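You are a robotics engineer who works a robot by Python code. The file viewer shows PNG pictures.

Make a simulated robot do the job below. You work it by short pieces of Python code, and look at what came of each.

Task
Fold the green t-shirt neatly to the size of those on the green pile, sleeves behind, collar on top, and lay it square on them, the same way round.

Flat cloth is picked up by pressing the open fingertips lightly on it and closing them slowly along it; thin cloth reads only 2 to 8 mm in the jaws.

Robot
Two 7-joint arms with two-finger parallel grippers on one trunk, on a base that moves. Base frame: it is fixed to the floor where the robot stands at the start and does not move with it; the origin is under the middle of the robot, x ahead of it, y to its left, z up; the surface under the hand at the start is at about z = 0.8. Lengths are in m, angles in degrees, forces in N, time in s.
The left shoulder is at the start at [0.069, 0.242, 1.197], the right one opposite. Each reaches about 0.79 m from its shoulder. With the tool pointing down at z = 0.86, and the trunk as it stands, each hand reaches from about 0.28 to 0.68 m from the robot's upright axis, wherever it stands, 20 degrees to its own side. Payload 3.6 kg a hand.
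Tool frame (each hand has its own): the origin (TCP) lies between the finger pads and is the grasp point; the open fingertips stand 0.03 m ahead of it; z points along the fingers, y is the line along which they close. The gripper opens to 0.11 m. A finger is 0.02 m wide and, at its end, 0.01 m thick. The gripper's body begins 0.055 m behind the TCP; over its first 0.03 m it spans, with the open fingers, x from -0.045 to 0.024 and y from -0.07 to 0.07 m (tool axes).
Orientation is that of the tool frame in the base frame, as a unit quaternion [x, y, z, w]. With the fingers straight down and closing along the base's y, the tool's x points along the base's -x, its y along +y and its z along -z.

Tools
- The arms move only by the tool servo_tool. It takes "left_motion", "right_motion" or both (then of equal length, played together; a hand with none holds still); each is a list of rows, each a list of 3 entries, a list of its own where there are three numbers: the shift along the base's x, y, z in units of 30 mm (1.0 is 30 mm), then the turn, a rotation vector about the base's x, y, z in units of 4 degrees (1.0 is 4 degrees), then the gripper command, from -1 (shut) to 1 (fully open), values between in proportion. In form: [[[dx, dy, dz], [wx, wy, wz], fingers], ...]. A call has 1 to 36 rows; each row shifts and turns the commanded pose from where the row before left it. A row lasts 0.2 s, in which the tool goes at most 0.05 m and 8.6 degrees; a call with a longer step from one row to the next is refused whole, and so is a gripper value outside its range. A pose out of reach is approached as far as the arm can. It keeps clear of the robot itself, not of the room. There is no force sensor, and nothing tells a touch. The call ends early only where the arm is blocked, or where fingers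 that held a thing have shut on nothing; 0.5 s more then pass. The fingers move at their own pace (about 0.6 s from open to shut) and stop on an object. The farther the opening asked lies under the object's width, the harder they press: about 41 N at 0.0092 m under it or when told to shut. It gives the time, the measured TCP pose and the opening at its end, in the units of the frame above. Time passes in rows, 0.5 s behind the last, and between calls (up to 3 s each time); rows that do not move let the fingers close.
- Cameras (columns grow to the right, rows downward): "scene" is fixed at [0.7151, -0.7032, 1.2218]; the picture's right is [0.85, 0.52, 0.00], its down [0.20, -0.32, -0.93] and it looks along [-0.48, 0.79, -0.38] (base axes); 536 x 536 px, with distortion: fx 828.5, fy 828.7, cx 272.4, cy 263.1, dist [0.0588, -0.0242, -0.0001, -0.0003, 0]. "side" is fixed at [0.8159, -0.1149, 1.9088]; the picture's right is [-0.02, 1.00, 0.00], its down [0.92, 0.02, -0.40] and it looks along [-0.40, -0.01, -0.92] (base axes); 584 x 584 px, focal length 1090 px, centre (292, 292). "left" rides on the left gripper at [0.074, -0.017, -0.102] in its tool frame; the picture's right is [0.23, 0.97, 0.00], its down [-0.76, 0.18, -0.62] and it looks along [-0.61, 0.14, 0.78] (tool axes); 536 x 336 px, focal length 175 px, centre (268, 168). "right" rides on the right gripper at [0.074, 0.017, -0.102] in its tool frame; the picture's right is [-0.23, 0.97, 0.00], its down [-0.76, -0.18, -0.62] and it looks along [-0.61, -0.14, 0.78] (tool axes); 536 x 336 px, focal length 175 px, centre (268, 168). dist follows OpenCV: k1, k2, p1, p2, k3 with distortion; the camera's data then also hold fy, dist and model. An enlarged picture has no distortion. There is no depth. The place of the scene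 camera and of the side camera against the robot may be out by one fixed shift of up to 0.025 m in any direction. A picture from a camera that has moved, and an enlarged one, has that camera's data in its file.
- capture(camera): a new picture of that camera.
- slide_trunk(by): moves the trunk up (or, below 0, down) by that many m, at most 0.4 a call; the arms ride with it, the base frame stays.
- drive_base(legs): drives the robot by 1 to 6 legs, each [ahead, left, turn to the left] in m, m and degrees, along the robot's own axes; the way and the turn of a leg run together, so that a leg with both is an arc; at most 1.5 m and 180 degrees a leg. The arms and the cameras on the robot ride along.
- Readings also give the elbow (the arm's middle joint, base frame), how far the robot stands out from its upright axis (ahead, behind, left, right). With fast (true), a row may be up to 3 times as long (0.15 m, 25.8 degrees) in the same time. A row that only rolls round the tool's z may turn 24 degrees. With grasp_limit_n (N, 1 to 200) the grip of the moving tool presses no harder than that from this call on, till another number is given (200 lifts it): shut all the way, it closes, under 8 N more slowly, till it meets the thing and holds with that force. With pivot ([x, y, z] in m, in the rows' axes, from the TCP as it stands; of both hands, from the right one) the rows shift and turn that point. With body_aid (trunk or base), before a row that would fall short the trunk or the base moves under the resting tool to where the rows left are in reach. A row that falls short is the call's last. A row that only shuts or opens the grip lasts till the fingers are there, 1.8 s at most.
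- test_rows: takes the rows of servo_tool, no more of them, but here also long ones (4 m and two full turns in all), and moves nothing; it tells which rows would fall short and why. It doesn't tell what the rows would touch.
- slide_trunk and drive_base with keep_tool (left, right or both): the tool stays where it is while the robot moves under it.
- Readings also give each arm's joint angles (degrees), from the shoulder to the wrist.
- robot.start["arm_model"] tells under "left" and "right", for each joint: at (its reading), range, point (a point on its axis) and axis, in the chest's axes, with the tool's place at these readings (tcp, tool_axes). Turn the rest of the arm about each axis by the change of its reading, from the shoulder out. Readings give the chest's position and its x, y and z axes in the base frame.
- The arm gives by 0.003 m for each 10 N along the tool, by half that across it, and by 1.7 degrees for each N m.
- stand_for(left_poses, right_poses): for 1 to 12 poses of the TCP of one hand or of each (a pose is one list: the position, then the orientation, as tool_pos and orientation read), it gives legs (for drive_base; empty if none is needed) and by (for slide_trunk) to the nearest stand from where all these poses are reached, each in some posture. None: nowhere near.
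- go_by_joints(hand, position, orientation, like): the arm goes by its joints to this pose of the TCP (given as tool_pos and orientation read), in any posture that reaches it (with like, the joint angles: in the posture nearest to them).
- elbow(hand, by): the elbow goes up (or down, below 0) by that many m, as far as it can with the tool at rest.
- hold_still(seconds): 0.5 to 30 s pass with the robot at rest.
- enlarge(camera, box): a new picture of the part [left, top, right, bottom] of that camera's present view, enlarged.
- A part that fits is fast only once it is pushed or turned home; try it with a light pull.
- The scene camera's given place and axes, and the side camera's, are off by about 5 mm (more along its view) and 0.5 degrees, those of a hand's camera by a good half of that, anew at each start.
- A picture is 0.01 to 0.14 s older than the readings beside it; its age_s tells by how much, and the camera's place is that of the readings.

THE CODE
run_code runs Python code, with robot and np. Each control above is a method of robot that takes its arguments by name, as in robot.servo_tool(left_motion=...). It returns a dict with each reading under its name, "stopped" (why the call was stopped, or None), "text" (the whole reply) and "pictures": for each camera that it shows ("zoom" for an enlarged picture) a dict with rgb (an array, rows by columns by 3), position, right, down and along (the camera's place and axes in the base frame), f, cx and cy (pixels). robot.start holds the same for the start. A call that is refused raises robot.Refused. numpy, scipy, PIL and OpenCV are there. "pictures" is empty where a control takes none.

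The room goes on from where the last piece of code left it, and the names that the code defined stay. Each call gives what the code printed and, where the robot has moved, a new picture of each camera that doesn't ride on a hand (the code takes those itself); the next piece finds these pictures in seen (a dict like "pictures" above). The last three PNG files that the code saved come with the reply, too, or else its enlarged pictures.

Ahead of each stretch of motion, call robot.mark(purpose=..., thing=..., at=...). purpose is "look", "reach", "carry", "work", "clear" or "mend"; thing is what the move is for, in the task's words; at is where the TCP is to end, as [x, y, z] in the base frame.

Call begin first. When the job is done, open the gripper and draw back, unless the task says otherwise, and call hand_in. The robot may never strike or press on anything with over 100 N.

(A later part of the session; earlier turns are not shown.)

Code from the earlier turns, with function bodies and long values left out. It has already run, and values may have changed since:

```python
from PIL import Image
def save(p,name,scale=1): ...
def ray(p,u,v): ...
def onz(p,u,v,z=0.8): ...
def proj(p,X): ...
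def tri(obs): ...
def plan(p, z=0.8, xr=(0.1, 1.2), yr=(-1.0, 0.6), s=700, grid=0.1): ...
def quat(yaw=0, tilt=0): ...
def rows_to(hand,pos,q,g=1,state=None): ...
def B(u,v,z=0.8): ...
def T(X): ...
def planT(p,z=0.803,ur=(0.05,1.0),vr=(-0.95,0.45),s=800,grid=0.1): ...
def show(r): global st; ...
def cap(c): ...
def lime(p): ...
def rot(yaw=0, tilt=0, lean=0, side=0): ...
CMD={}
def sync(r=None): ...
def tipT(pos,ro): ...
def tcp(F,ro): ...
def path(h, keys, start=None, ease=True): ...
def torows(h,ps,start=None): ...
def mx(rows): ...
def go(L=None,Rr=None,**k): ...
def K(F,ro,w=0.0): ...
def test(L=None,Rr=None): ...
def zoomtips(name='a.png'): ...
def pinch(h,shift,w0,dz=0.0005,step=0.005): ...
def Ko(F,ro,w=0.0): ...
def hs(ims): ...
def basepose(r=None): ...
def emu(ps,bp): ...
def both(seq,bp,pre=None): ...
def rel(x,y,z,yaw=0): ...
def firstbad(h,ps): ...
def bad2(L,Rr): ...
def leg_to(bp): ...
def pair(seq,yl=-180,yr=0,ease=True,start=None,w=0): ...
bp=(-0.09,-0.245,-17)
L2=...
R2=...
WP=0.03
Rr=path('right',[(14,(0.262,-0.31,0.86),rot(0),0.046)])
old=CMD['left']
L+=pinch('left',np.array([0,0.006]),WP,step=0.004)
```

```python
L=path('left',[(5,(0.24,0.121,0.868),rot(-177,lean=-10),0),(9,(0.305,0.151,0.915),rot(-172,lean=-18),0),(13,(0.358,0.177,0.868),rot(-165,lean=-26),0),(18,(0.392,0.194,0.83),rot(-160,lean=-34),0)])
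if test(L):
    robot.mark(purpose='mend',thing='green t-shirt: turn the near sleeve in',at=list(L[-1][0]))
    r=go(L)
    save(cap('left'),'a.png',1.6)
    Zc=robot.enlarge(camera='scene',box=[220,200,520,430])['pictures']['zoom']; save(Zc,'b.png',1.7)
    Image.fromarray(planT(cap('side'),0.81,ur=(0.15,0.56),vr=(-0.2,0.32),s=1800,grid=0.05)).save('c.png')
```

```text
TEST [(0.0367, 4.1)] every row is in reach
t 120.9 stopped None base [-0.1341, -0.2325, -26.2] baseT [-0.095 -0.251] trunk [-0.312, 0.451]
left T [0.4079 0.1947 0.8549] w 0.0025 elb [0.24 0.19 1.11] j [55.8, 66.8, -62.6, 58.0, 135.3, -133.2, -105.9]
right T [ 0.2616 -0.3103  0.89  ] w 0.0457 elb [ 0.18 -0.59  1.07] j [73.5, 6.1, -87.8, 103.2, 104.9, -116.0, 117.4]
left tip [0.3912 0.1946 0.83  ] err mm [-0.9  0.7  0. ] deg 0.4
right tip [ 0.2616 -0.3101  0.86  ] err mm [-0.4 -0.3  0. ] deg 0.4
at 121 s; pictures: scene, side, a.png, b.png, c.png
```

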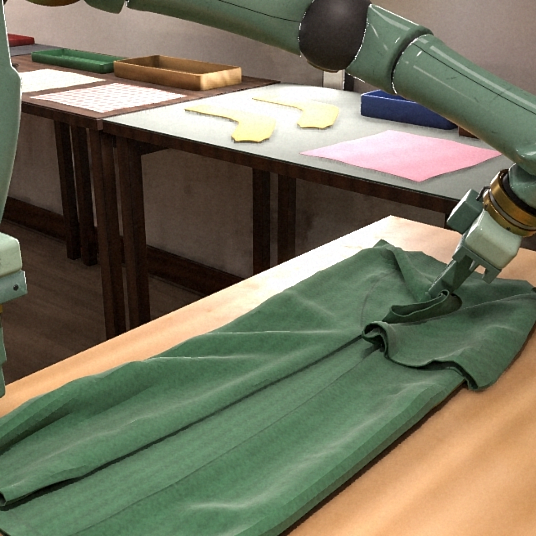

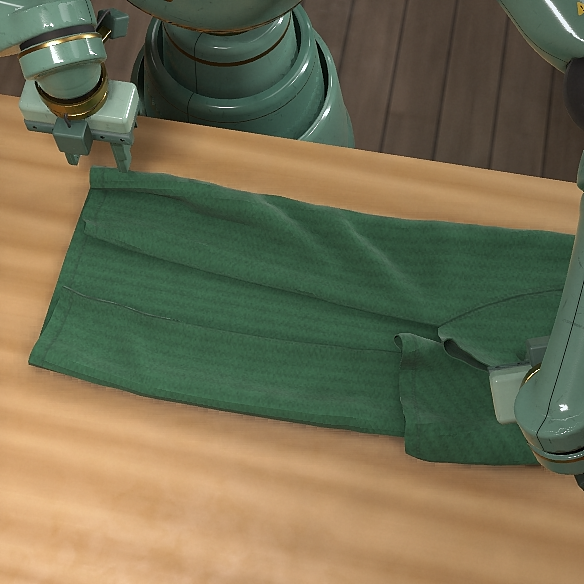

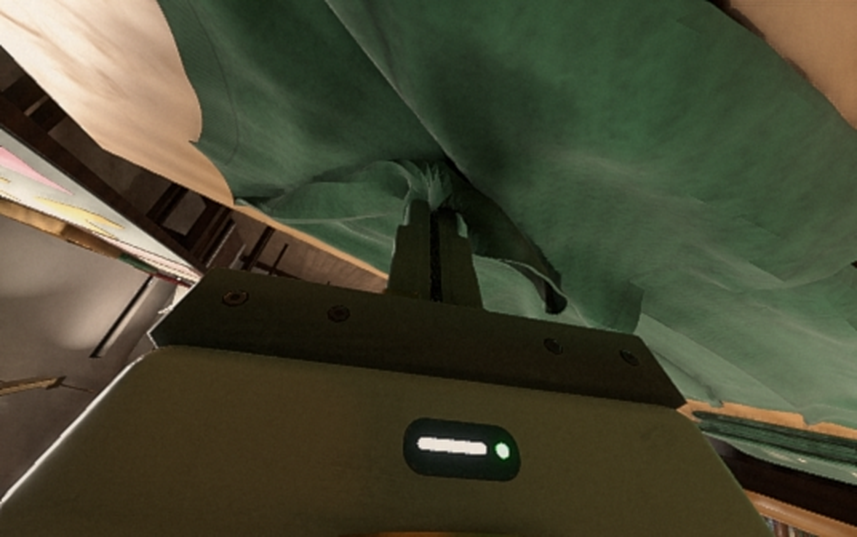

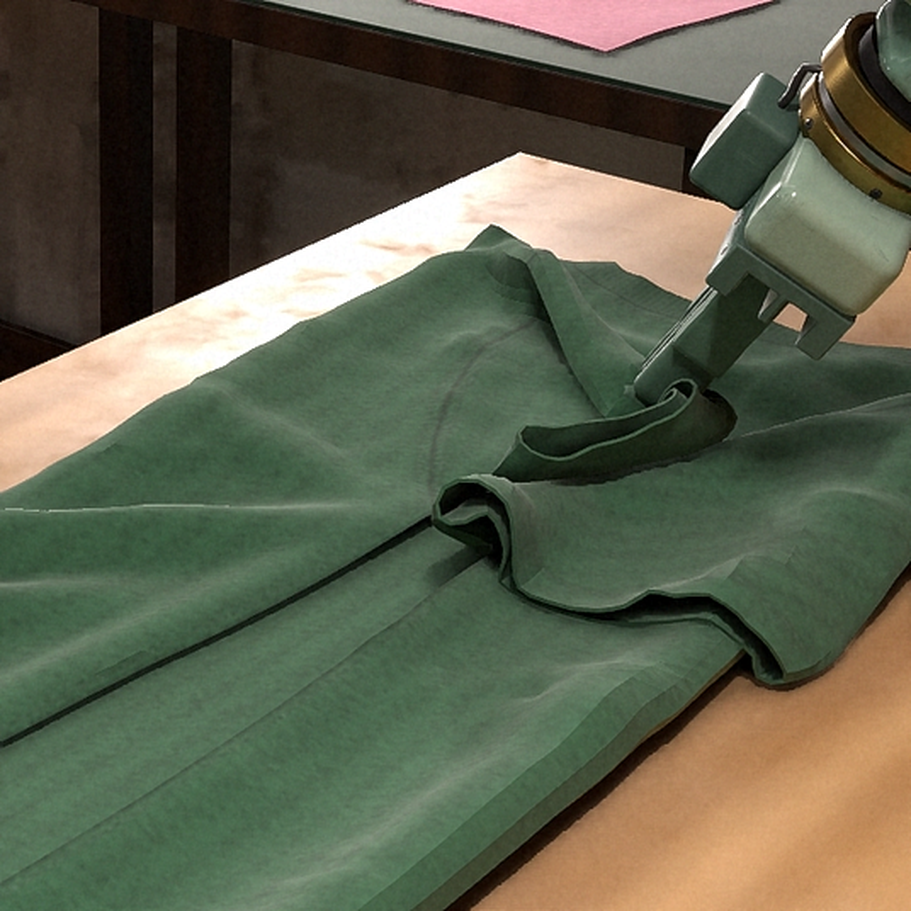

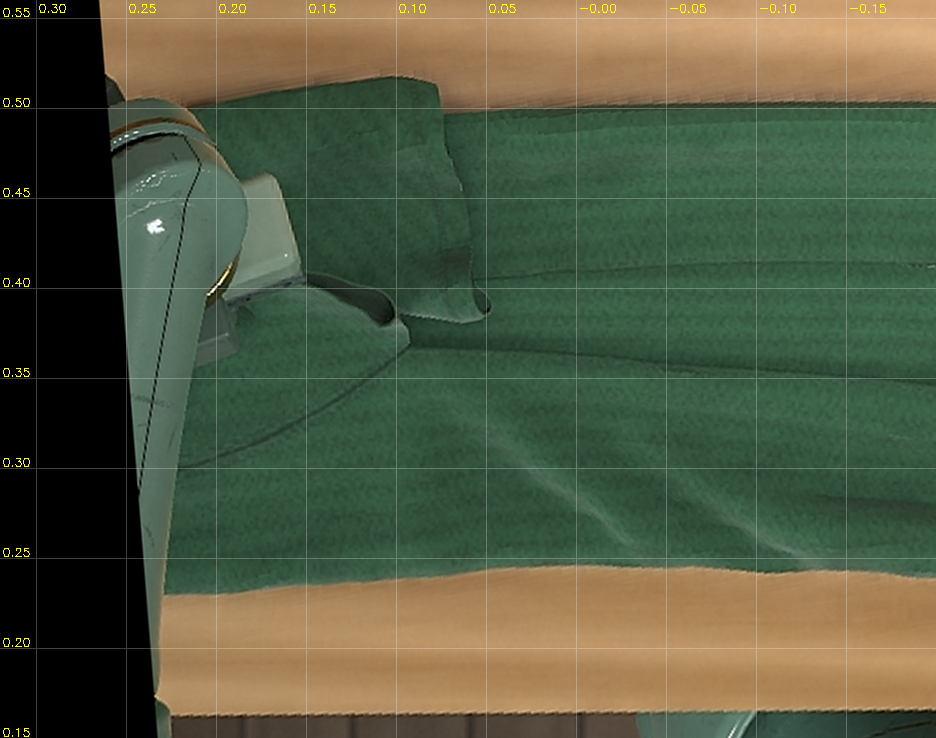

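```python
L=path('left',[(3,(0.380,0.183,0.829),rot(-160,lean=-32),0),(5,(0.380,0.183,0.830),rot(-160,lean=-32),0.026),(9,(0.405,0.185,0.872),rot(-166,lean=-20),0.03),(15,(0.505,0.12,0.868),rot(-180),WP)],ease=False)
if test(L):
    robot.mark(purpose='clear',thing='green t-shirt: near sleeve',at=list(L[-1][0]))
    r=go(L)
    P9={c:cap(c) for c in ['left','right','side']}
    Image.fromarray(np.vstack([P9['left']['rgb'],P9['right']['rgb']])).resize((804,1008),Image.LANCZOS).save('a.png')
    Zc=robot.enlarge(camera='scene',box=[0,200,520,536])['pictures']['zoom']; save(Zc,'b.png',2)
    Image.fromarray(planT(P9['side'],0.81,ur=(0.15,0.56),vr=(-0.38,0.30),s=1600,grid=0.05)).save('c.png')
```

```text
TEST [(0.0265, 4.1)] every row is in reach
t 124.9 stopped None base [-0.1341, -0.2325, -26.2] baseT [-0.095 -0.251] trunk [-0.312, 0.451]
left T [0.5053 0.1201 0.8984] w 0.0284 elb [0.23 0.2  1.13] j [56.1, 70.7, -54.0, 80.3, 109.1, -100.8, -125.9]
right T [ 0.2615 -0.3102  0.8902] w 0.0457 elb [ 0.18 -0.59  1.07] j [73.5, 6.1, -87.8, 103.2, 104.9, -116.0, 117.4]
left tip [0.5054 0.1201 0.8684] err mm [0.3 0.1 0.4] deg 0.2
right tip [ 0.2615 -0.31    0.8602] err mm [-0.5 -0.2  0.2] deg 0.4
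at 125 s; pictures: scene, side, a.png, b.png, c.png
```

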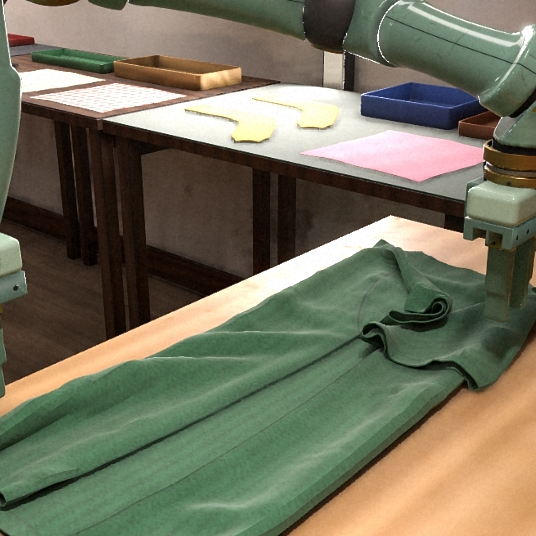

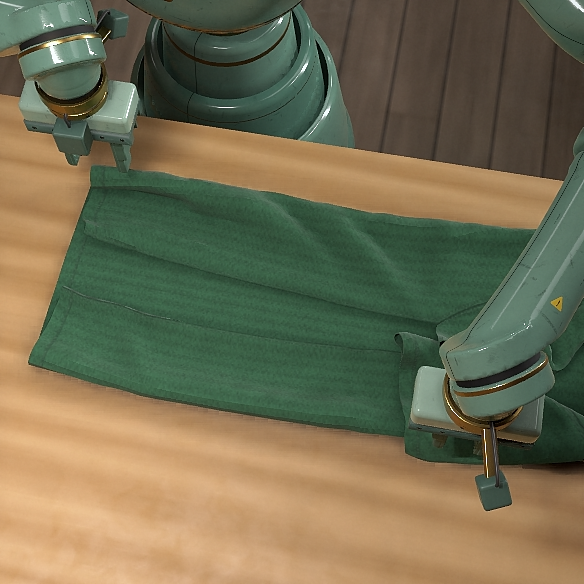

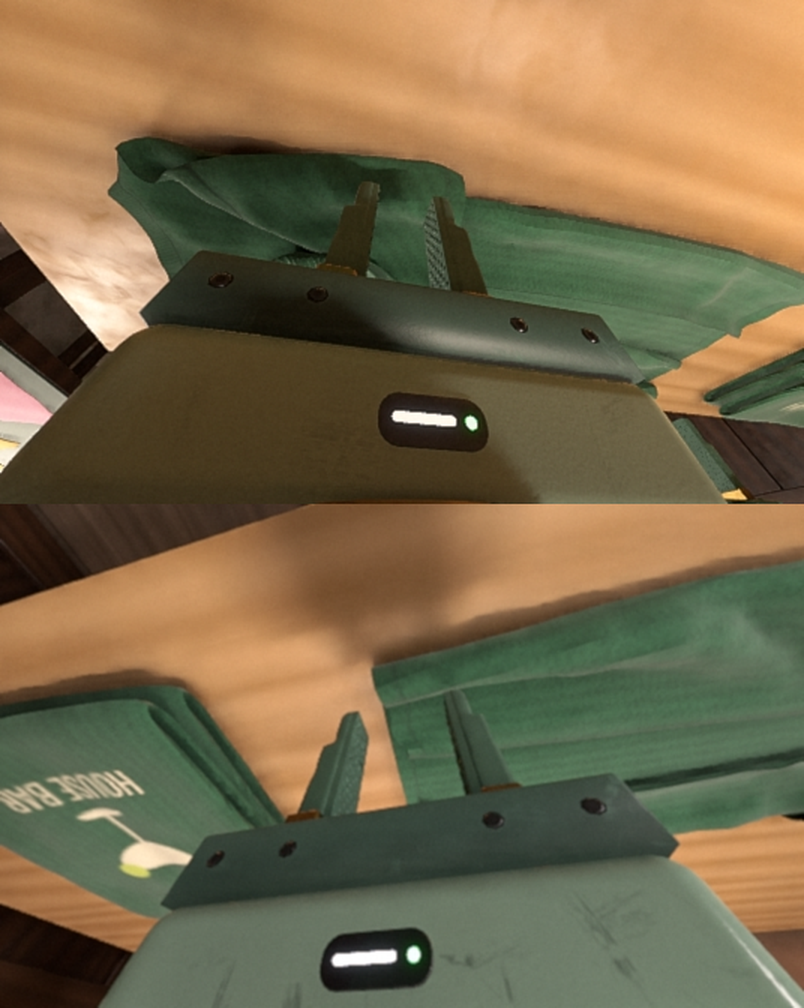

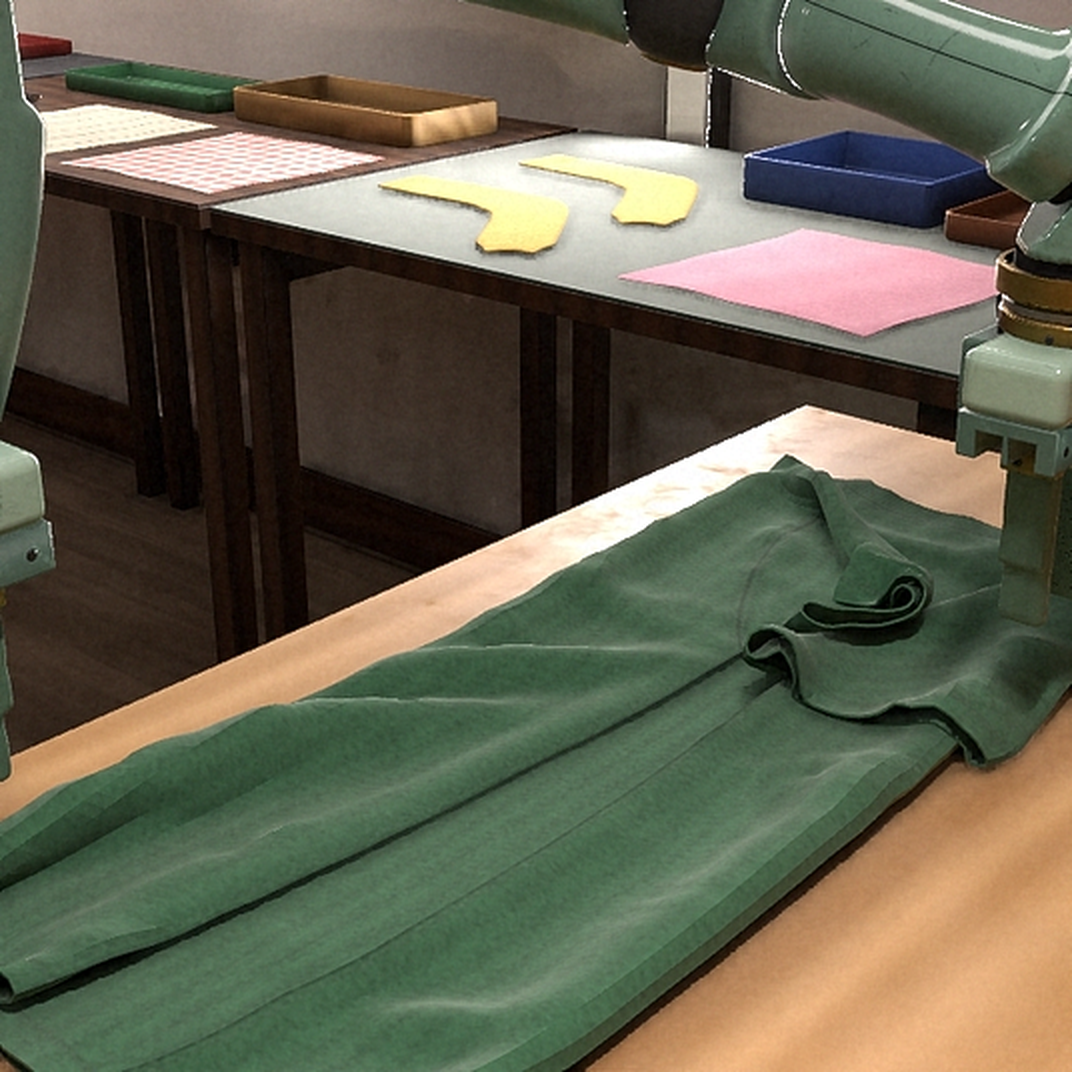

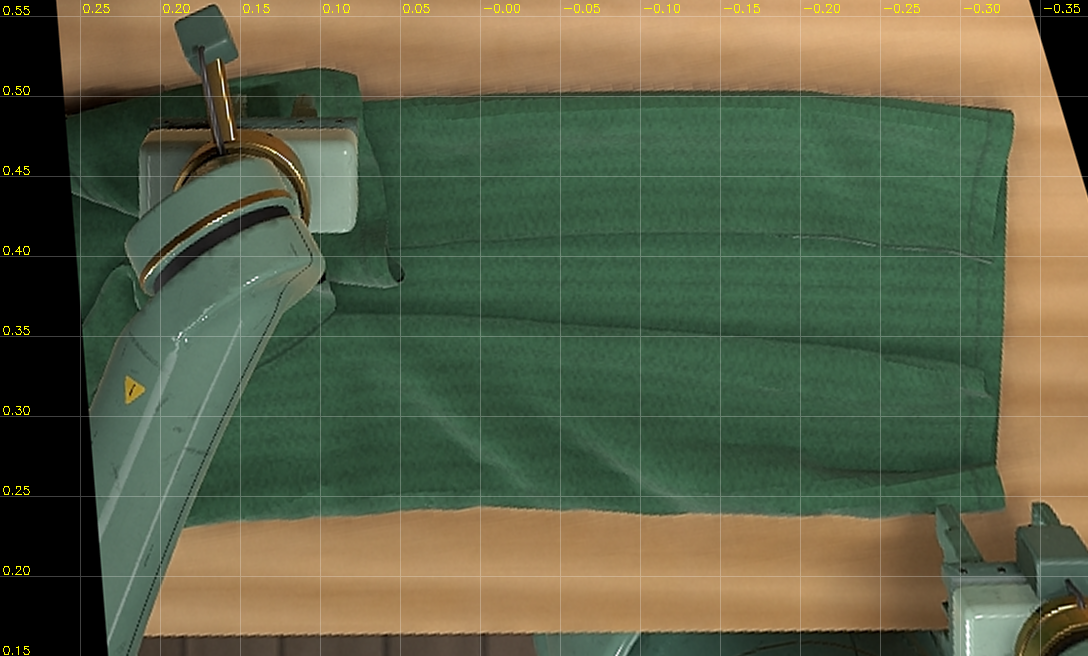

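```python
L=path('left',[(18,(0.345,0.165,0.868),rot(-146),0.045)])
Rr=path('right',[(4,(0.297,-0.272,0.84),rot(0),0.075),(7,(0.295,-0.268,0.8115),rot(0),0.075),(14,(0.222,-0.268,0.8105),rot(0),0.075),(18,(0.235,-0.29,0.858),rot(0),0.05)],ease=False)
if test(L,Rr):
    robot.mark(purpose='mend',thing='green t-shirt: near fold and sleeve',at=list(L[-1][0]))
    r=go(L,Rr)
    P9={c:cap(c) for c in ['left','right','side']}
    Image.fromarray(np.vstack([P9['left']['rgb'],P9['right']['rgb']])).resize((804,1008),Image.LANCZOS).save('a.png')
    Zs=robot.enlarge(camera='side',box=[390,260,584,470])['pictures']['zoom']
    Image.fromarray(hs([planT(P9['left'],0.822,ur=(0.26,0.50),vr=(0.05,0.31),s=2200,grid=0.02),planT(Zs,0.822,ur=(0.26,0.50),vr=(0.05,0.31),s=2200,grid=0.02)])).save('b.png')
    Image.fromarray(planT(P9['side'],0.81,ur=(0.15,0.56),vr=(-0.38,0.30),s=1600,grid=0.05)).save('c.png')
```

```text
TEST [(0.0142, 2.9), (0.0194, 0.0)] every row is in reach
t 128.9 stopped None base [-0.1341, -0.2325, -26.2] baseT [-0.095 -0.251] trunk [-0.312, 0.451]
left T [0.3448 0.1655 0.898 ] w 0.045 elb [0.12 0.26 1.24] j [40.7, 104.0, -64.5, 113.9, 107.0, -66.8, -97.8]
right T [ 0.2341 -0.2899  0.8891] w 0.0497 elb [ 0.18 -0.58  1.07] j [73.3, 3.5, -90.3, 106.4, 104.8, -116.5, 123.9]
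left tip [0.3449 0.1654 0.868 ] err mm [-0.2  0.5  0. ] deg 0.3
right tip [ 0.2341 -0.2898  0.8591] err mm [-0.9  0.1  1.1] deg 0.3
at 129 s; pictures: scene, side, a.png, b.png, c.png
```

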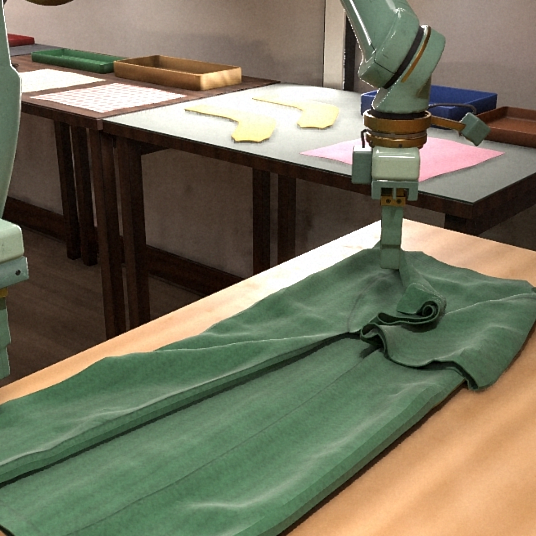

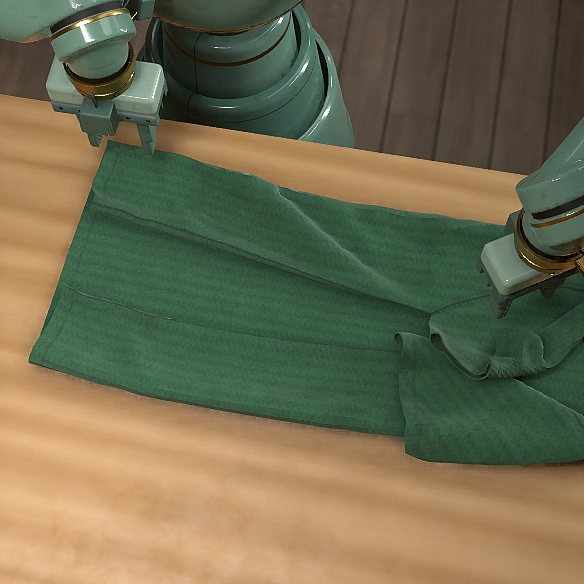

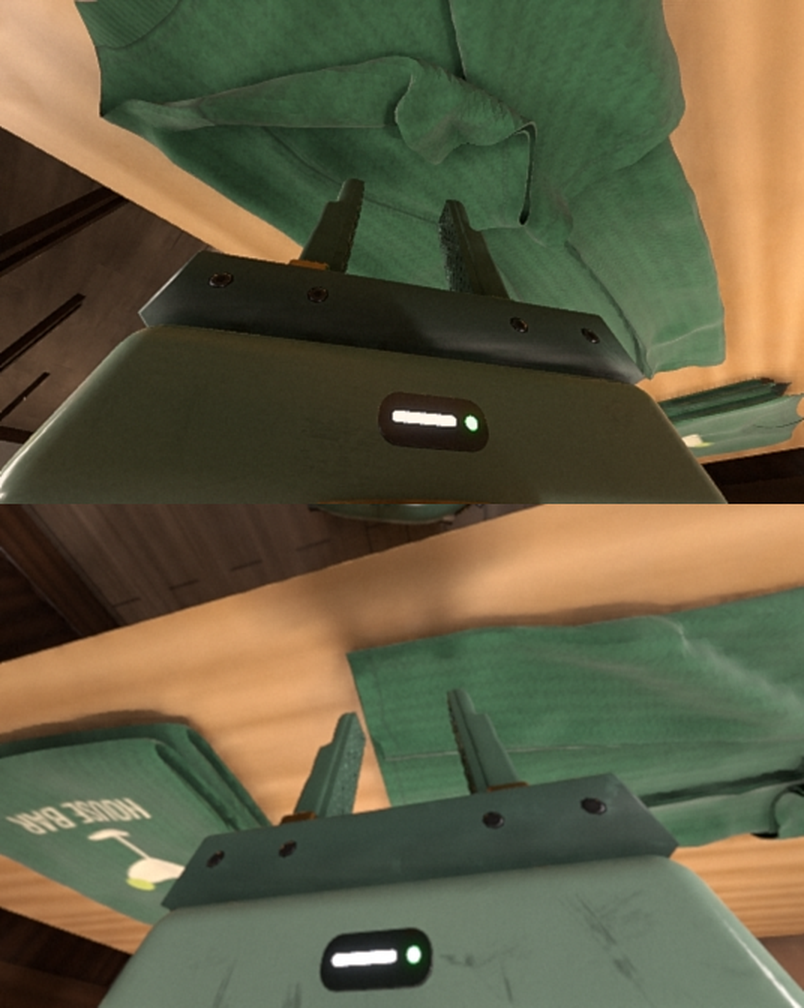

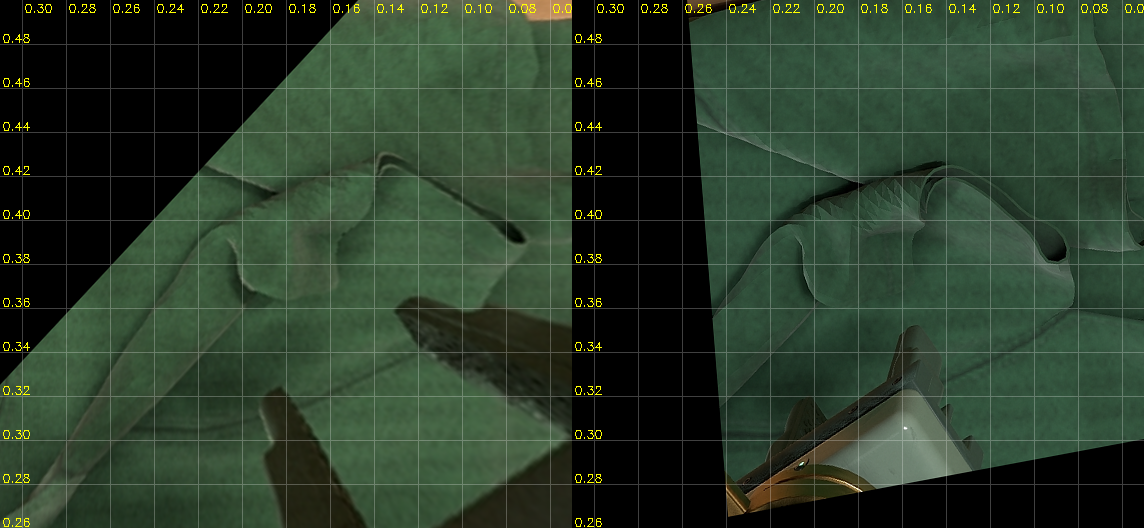

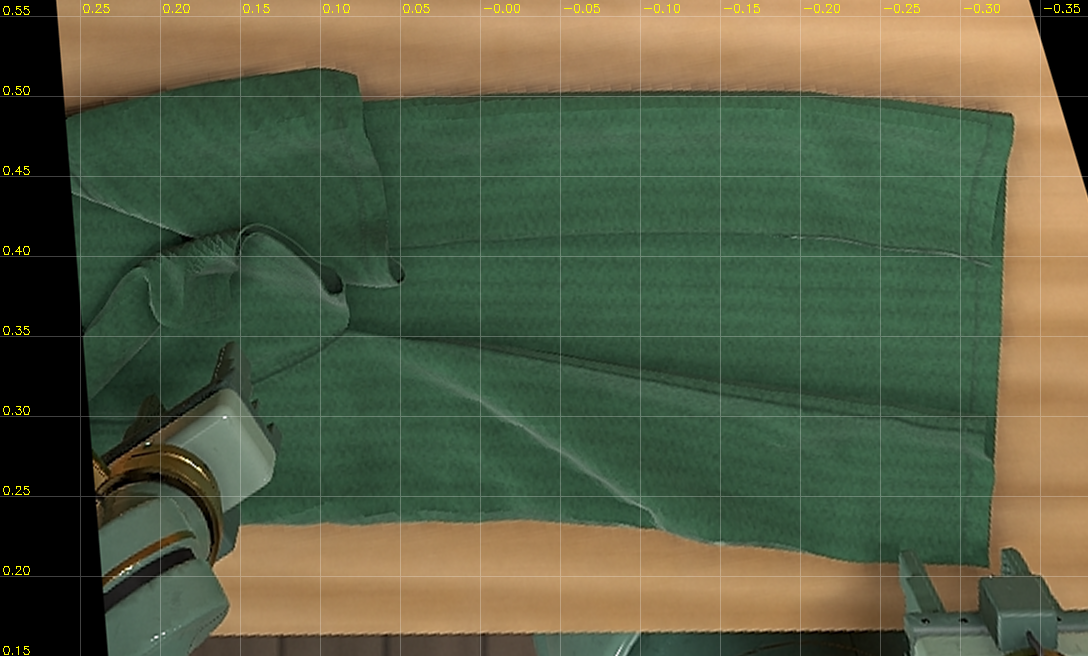

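```python
nn=np.array([0.85,0.52,0]); c0=np.array([0.328,0.191,0.8125])
L=path('left',[(3,c0+[0.002,-0.004,0.022],rot(-146),0.043),(6,c0,rot(-146),0.043),(11,c0+0.065*nn+[0,0,0.002],rot(-146),0.043),(15,c0+0.115*nn+[0,0,0.012],rot(-146),0.043),(19,c0+0.15*nn+[0,-0.02,0.05],rot(-155),0.036),(26,(0.508,0.125,0.862),rot(-180),WP)],ease=False)
Rr=path('right',[(3,(0.254,-0.272,0.832),rot(0),0.06),(6,(0.256,-0.268,0.8085),rot(0),0.06),(15,(0.325,-0.268,0.808),rot(0),0.06),(19,(0.32,-0.275,0.85),rot(0),0.055),(26,(0.275,-0.30,0.862),rot(0),0.046)],ease=False)
if test(L,Rr):
    robot.mark(purpose='mend',thing='green t-shirt: near sleeve and hem flap',at=list(L[-1][0]))
    r=go(L,Rr)
    P9={c:cap(c) for c in ['left','right','side']}
    Image.fromarray(hs([planT(P9['left'],0.808,ur=(0.42,0.56),vr=(0.03,0.21),s=3000,grid=0.02),planT(P9['right'],0.806,ur=(0.19,0.35),vr=(-0.38,-0.22),s=3000,grid=0.02)])).save('a.png')
    Zc=robot.enlarge(camera='scene',box=[280,220,530,420])['pictures']['zoom']; save(Zc,'b.png',1.7)
    Image.fromarray(planT(P9['side'],0.81,ur=(0.15,0.56),vr=(-0.38,0.30),s=1600,grid=0.05)).save('c.png')
```

```text
TEST [(0.0289, 3.6), (0.0148, 0.0)] every row is in reach
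t 134.6 stopped None base [-0.1341, -0.2325, -26.2] baseT [-0.095 -0.251] trunk [-0.312, 0.451]
left T [0.5074 0.1251 0.893 ] w 0.0302 elb [0.23 0.2  1.13] j [59.1, 70.8, -58.9, 78.3, 109.5, -98.4, -128.2]
right T [ 0.2746 -0.3     0.8922] w 0.0457 elb [ 0.18 -0.57  1.07] j [73.2, 3.5, -86.7, 99.0, 104.9, -116.9, 116.0]
left tip [0.5074 0.1251 0.863 ] err mm [-0.6  0.1  1. ] deg 0.0
right tip [ 0.2747 -0.2999  0.8622] err mm [-0.4  0.   0.2] deg 0.3
at 135 s; pictures: scene, side, a.png, b.png, c.png
```

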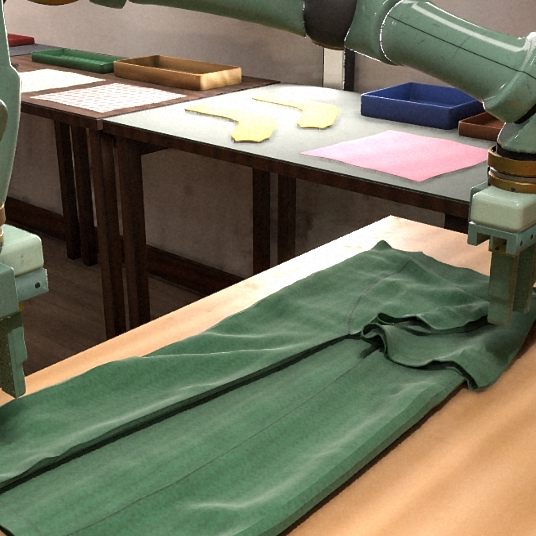

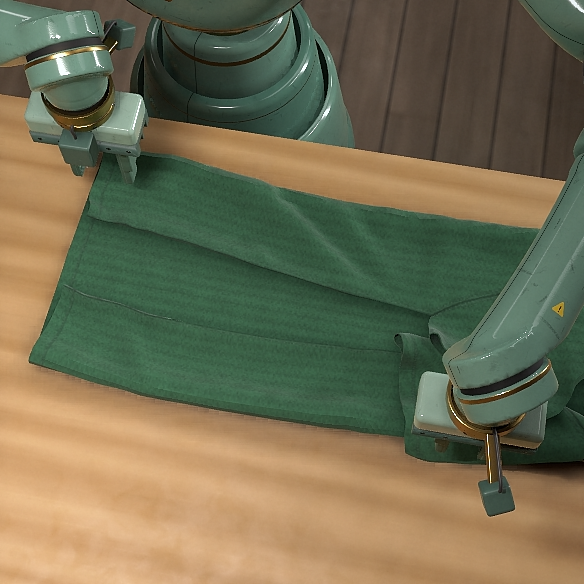

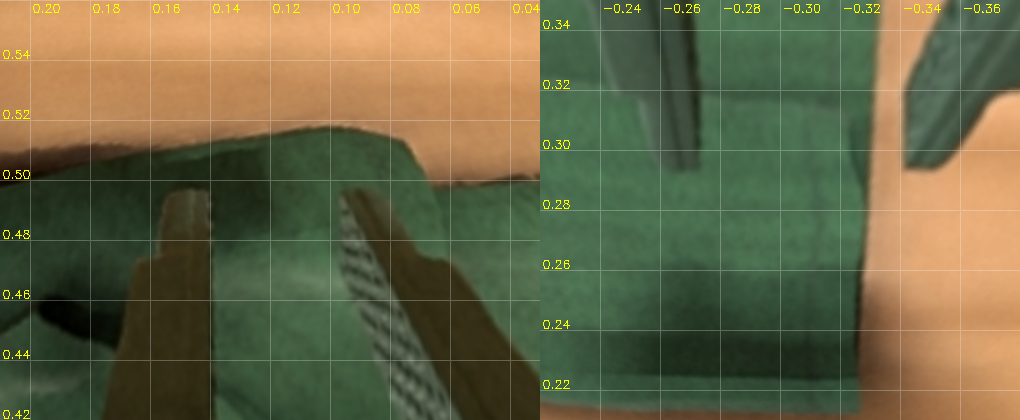

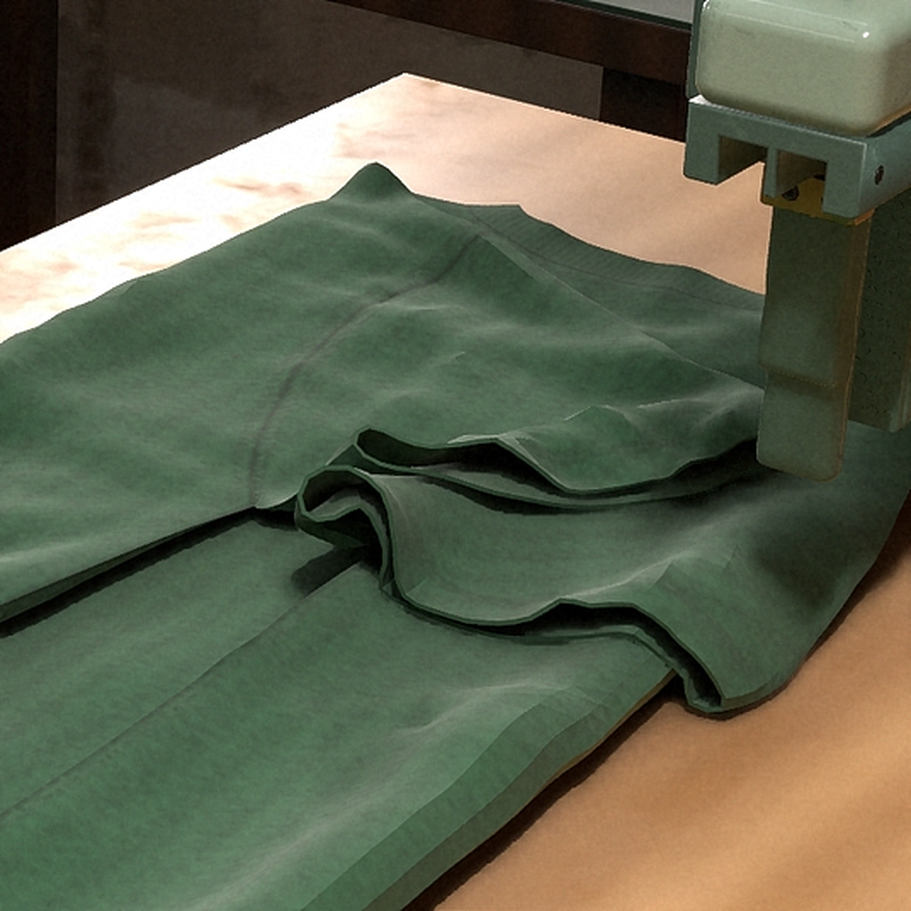

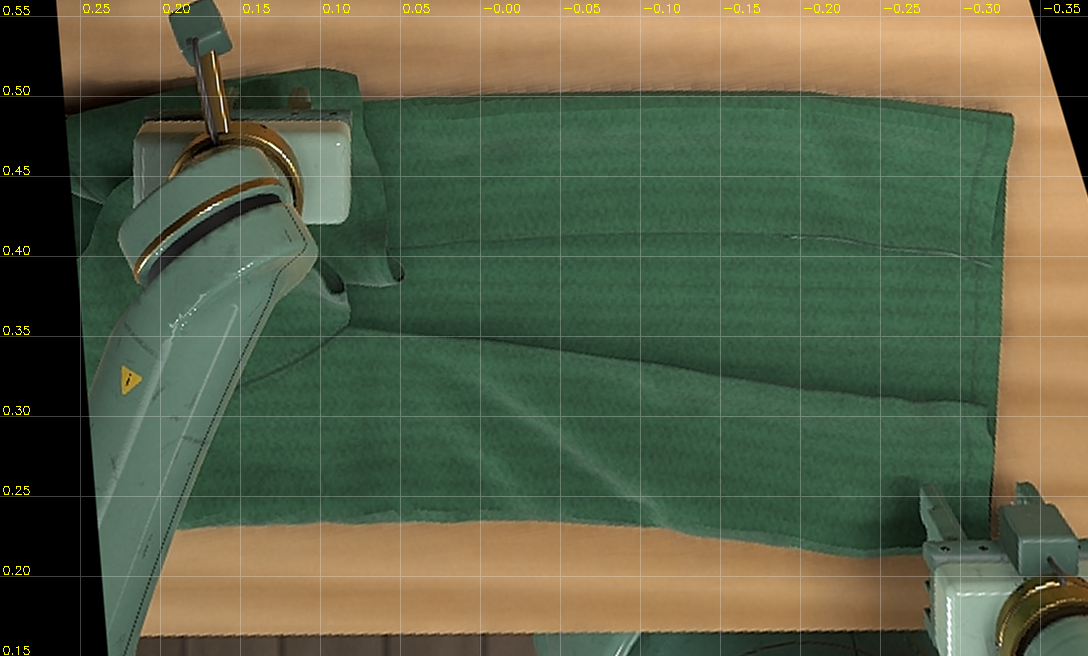

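```python
L=path('left',[(4,(0.514,0.104,0.814),rot(-180),WP),(7,(0.514,0.102,0.7995),rot(-180),WP),(8,(0.514,0.102,0.7995),rot(-180),WP)],ease=False)
old=CMD['left']; CMD['left']=L[-1]; L+=pinch('left',np.array([0,0.006]),WP,step=0.004); CMD['left']=old
if test(L):
    robot.mark(purpose='mend',thing='green t-shirt: far sleeve',at=list(L[-1][0]))
    r=go(L)
    z=robot.enlarge(camera='left',box=[188,70,348,180])['pictures']['zoom']; save(z,'a.png',1.5)
    Zc=robot.enlarge(camera='scene',box=[340,270,536,440])['pictures']['zoom']; save(Zc,'b.png',1.5)
```

```text
TEST [(0.0172, 0.0)] every row is in reach
t 152.7 stopped None base [-0.1341, -0.2325, -26.2] baseT [-0.095 -0.251] trunk [-0.312, 0.451]
left T [0.5135 0.1079 0.8326] w 0.0029 elb [0.24 0.18 1.1 ] j [54.5, 64.4, -59.3, 72.2, 103.0, -90.2, -132.2]
right T [ 0.2745 -0.3001  0.8921] w 0.0457 elb [ 0.18 -0.57  1.07] j [73.2, 3.4, -86.7, 98.9, 105.0, -116.9, 115.9]
left tip [0.5135 0.1077 0.8026] err mm [-0.5 -0.1  2.6] deg 0.4
right tip [ 0.2746 -0.3     0.8621] err mm [-0.5 -0.1  0.1] deg 0.2
at 153 s; pictures: scene, side, a.png, b.png
```

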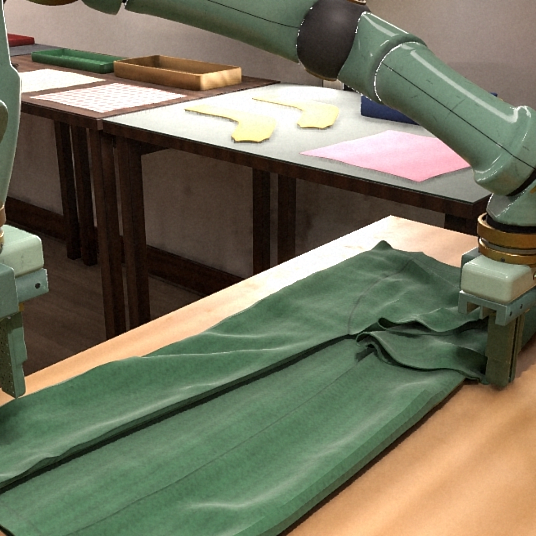

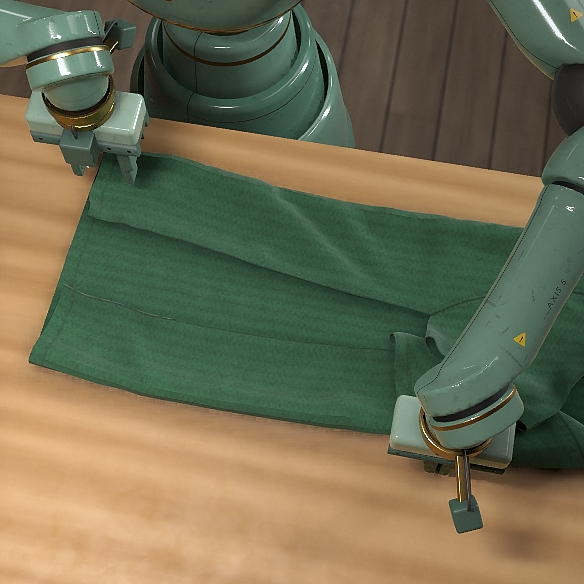

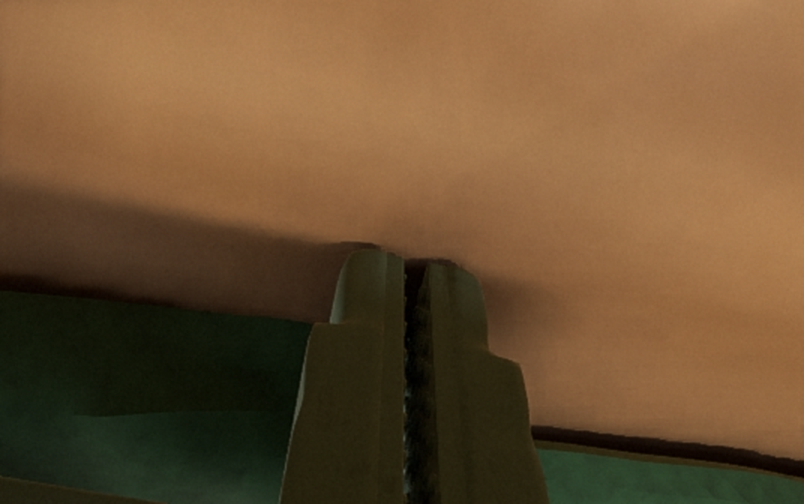

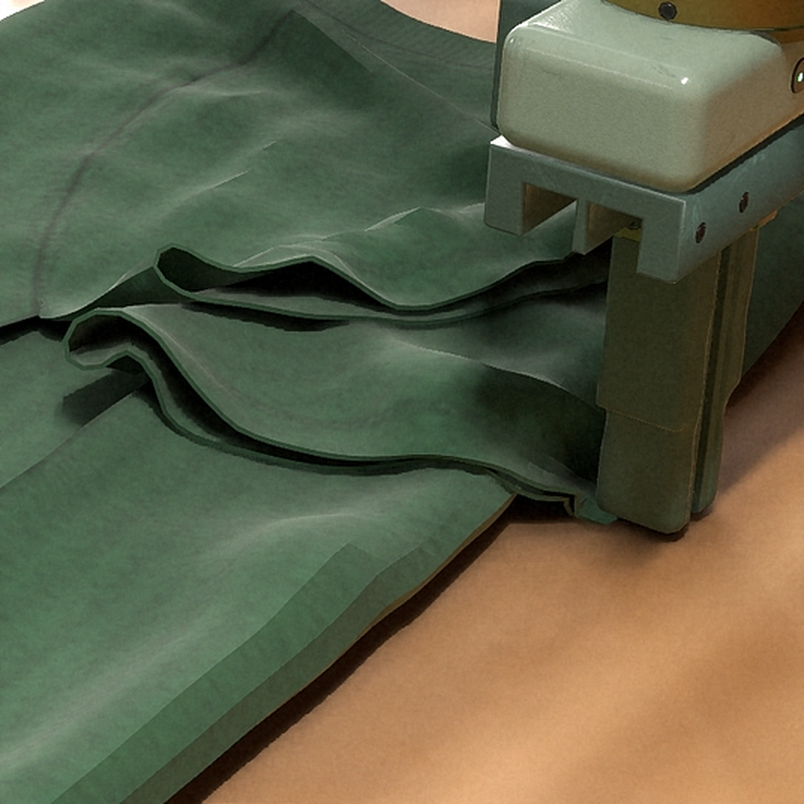

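```python
L=path('left',[(4,(0.51,0.115,0.86),rot(-180),0),(11,(0.472,0.145,0.945),rot(-185,lean=8),0)])
if test(L):
    robot.mark(purpose='mend',thing='green t-shirt: turn the far sleeve in',at=list(L[-1][0]))
    r=go(L)
    save(cap('left'),'a.png',1.6)
    Zc=robot.enlarge(camera='scene',box=[280,180,536,450])['pictures']['zoom']; save(Zc,'b.png',1.8)
```

```text
TEST [(0.0217, 2.1)] every row is in reach
t 155.5 stopped None base [-0.1341, -0.2325, -26.2] baseT [-0.095 -0.251] trunk [-0.312, 0.451]
left T [0.467  0.1449 0.9749] w 0.0029 elb [0.17 0.25 1.19] j [57.1, 88.3, -54.2, 98.5, 112.5, -93.4, -129.8]
right T [ 0.2747 -0.2998  0.892 ] w 0.0457 elb [ 0.18 -0.57  1.07] j [73.2, 3.4, -86.7, 98.9, 105.0, -116.9, 115.9]
left tip [0.4712 0.1449 0.9452] err mm [-0.8 -0.1  0.2] deg 0.1
right tip [ 0.2747 -0.2998  0.862 ] err mm [-0.3  0.2  0. ] deg 0.2
at 156 s; pictures: scene, side, a.png, b.png
```

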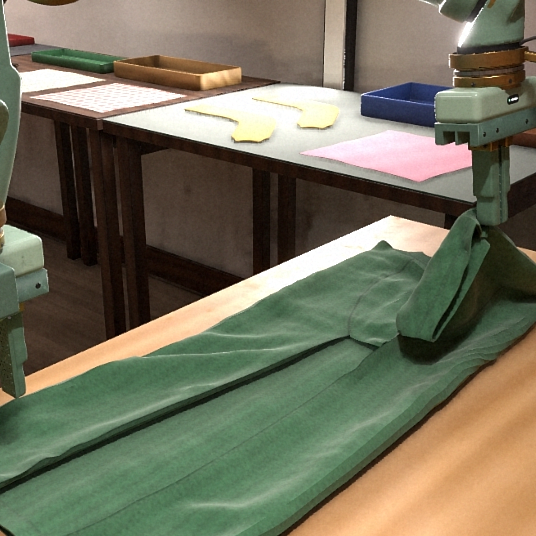

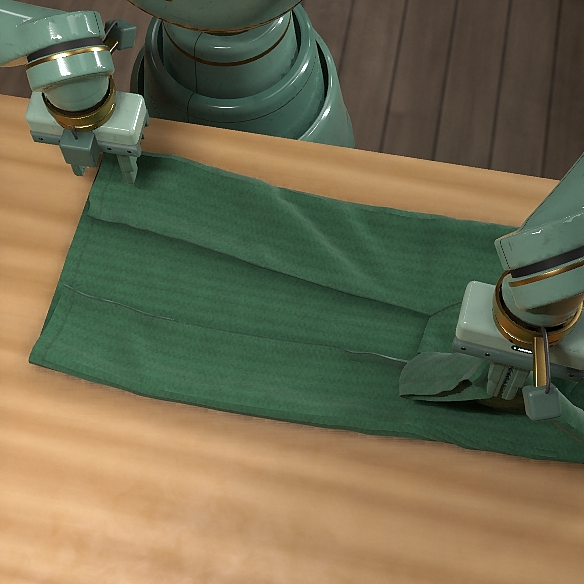

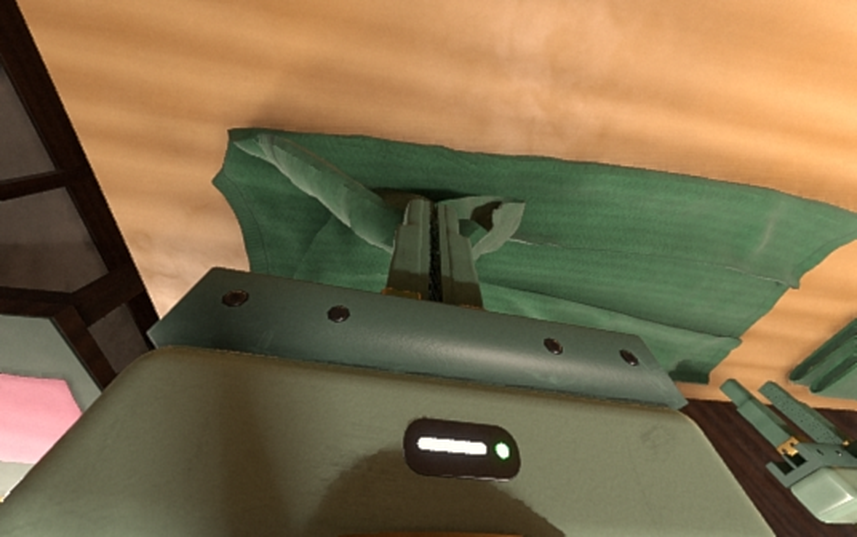

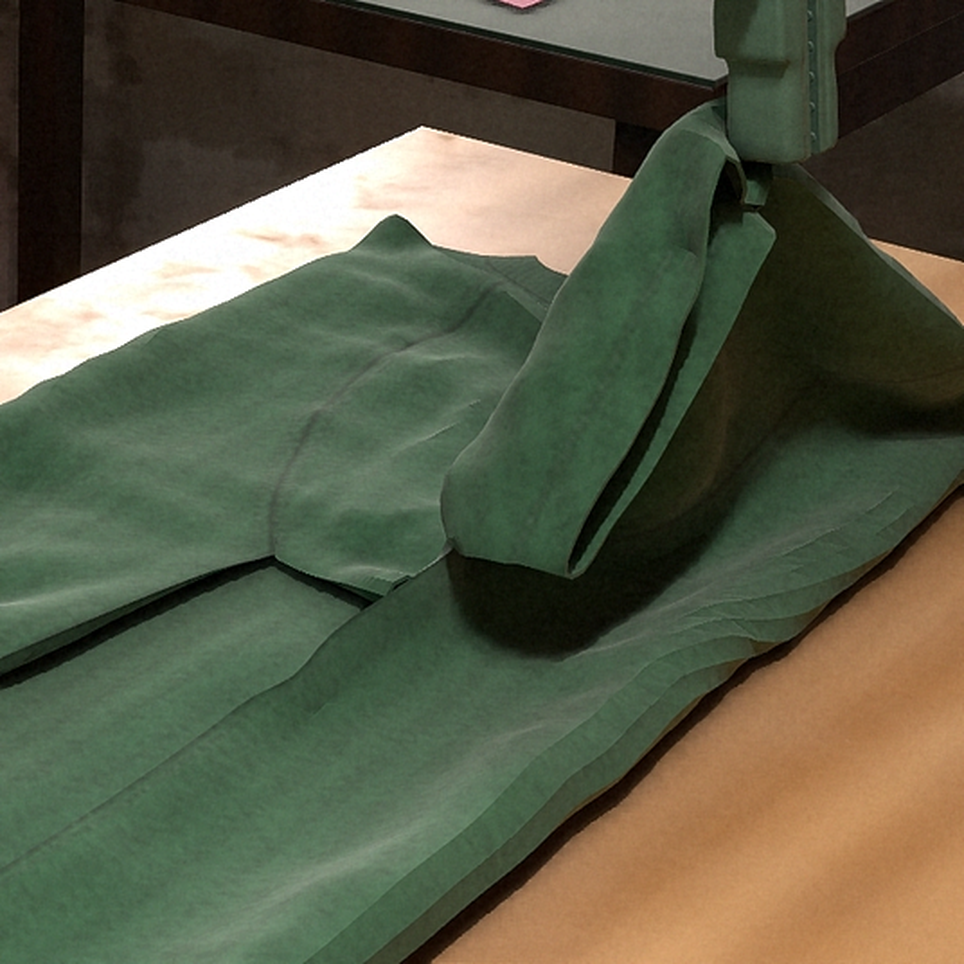

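```python
print({h:(tipT(*CMD[h][:2]).round(4),CMD[h][2]) for h in CMD})
L=path('left',[(5,(0.425,0.158,0.905),rot(-188,lean=18),0),(12,(0.362,0.174,0.842),rot(-192,lean=36),0)])
if test(L):
    robot.mark(purpose='mend',thing='green t-shirt: turn the far sleeve in',at=list(L[-1][0]))
    r=go(L)
    save(cap('left'),'a.png',1.6)
    Zc=robot.enlarge(camera='scene',box=[280,200,536,450])['pictures']['zoom']; save(Zc,'b.png',1.7)
    Image.fromarray(planT(cap('side'),0.81,ur=(0.15,0.56),vr=(-0.38,0.30),s=1600,grid=0.05)).save('c.png')
```

```text
{'left': (array([0.472, 0.145, 0.945]), np.float64(0.0)), 'right': (array([ 0.275, -0.3  ,  0.862]), np.float64(0.046))}
TEST [(0.0215, 4.0)] every row is in reach
t 158.8 stopped None base [-0.1341, -0.2325, -26.2] baseT [-0.095 -0.251] trunk [-0.312, 0.451]
left T [0.3434 0.1748 0.867 ] w 0.0029 elb [0.06 0.27 1.23] j [67.7, 111.0, -109.1, 124.4, 21.0, -29.8, -100.8]
right T [ 0.2746 -0.2999  0.8921] w 0.0457 elb [ 0.18 -0.58  1.07] j [73.4, 3.4, -86.7, 99.1, 105.2, -117.0, 116.1]
left tip [0.361  0.1749 0.8427] err mm [-1.   0.8  0.7] deg 0.2
right tip [ 0.2746 -0.2998  0.8621] err mm [-0.4  0.1  0.1] deg 0.2
at 159 s; pictures: scene, side, a.png, b.png, c.png
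```

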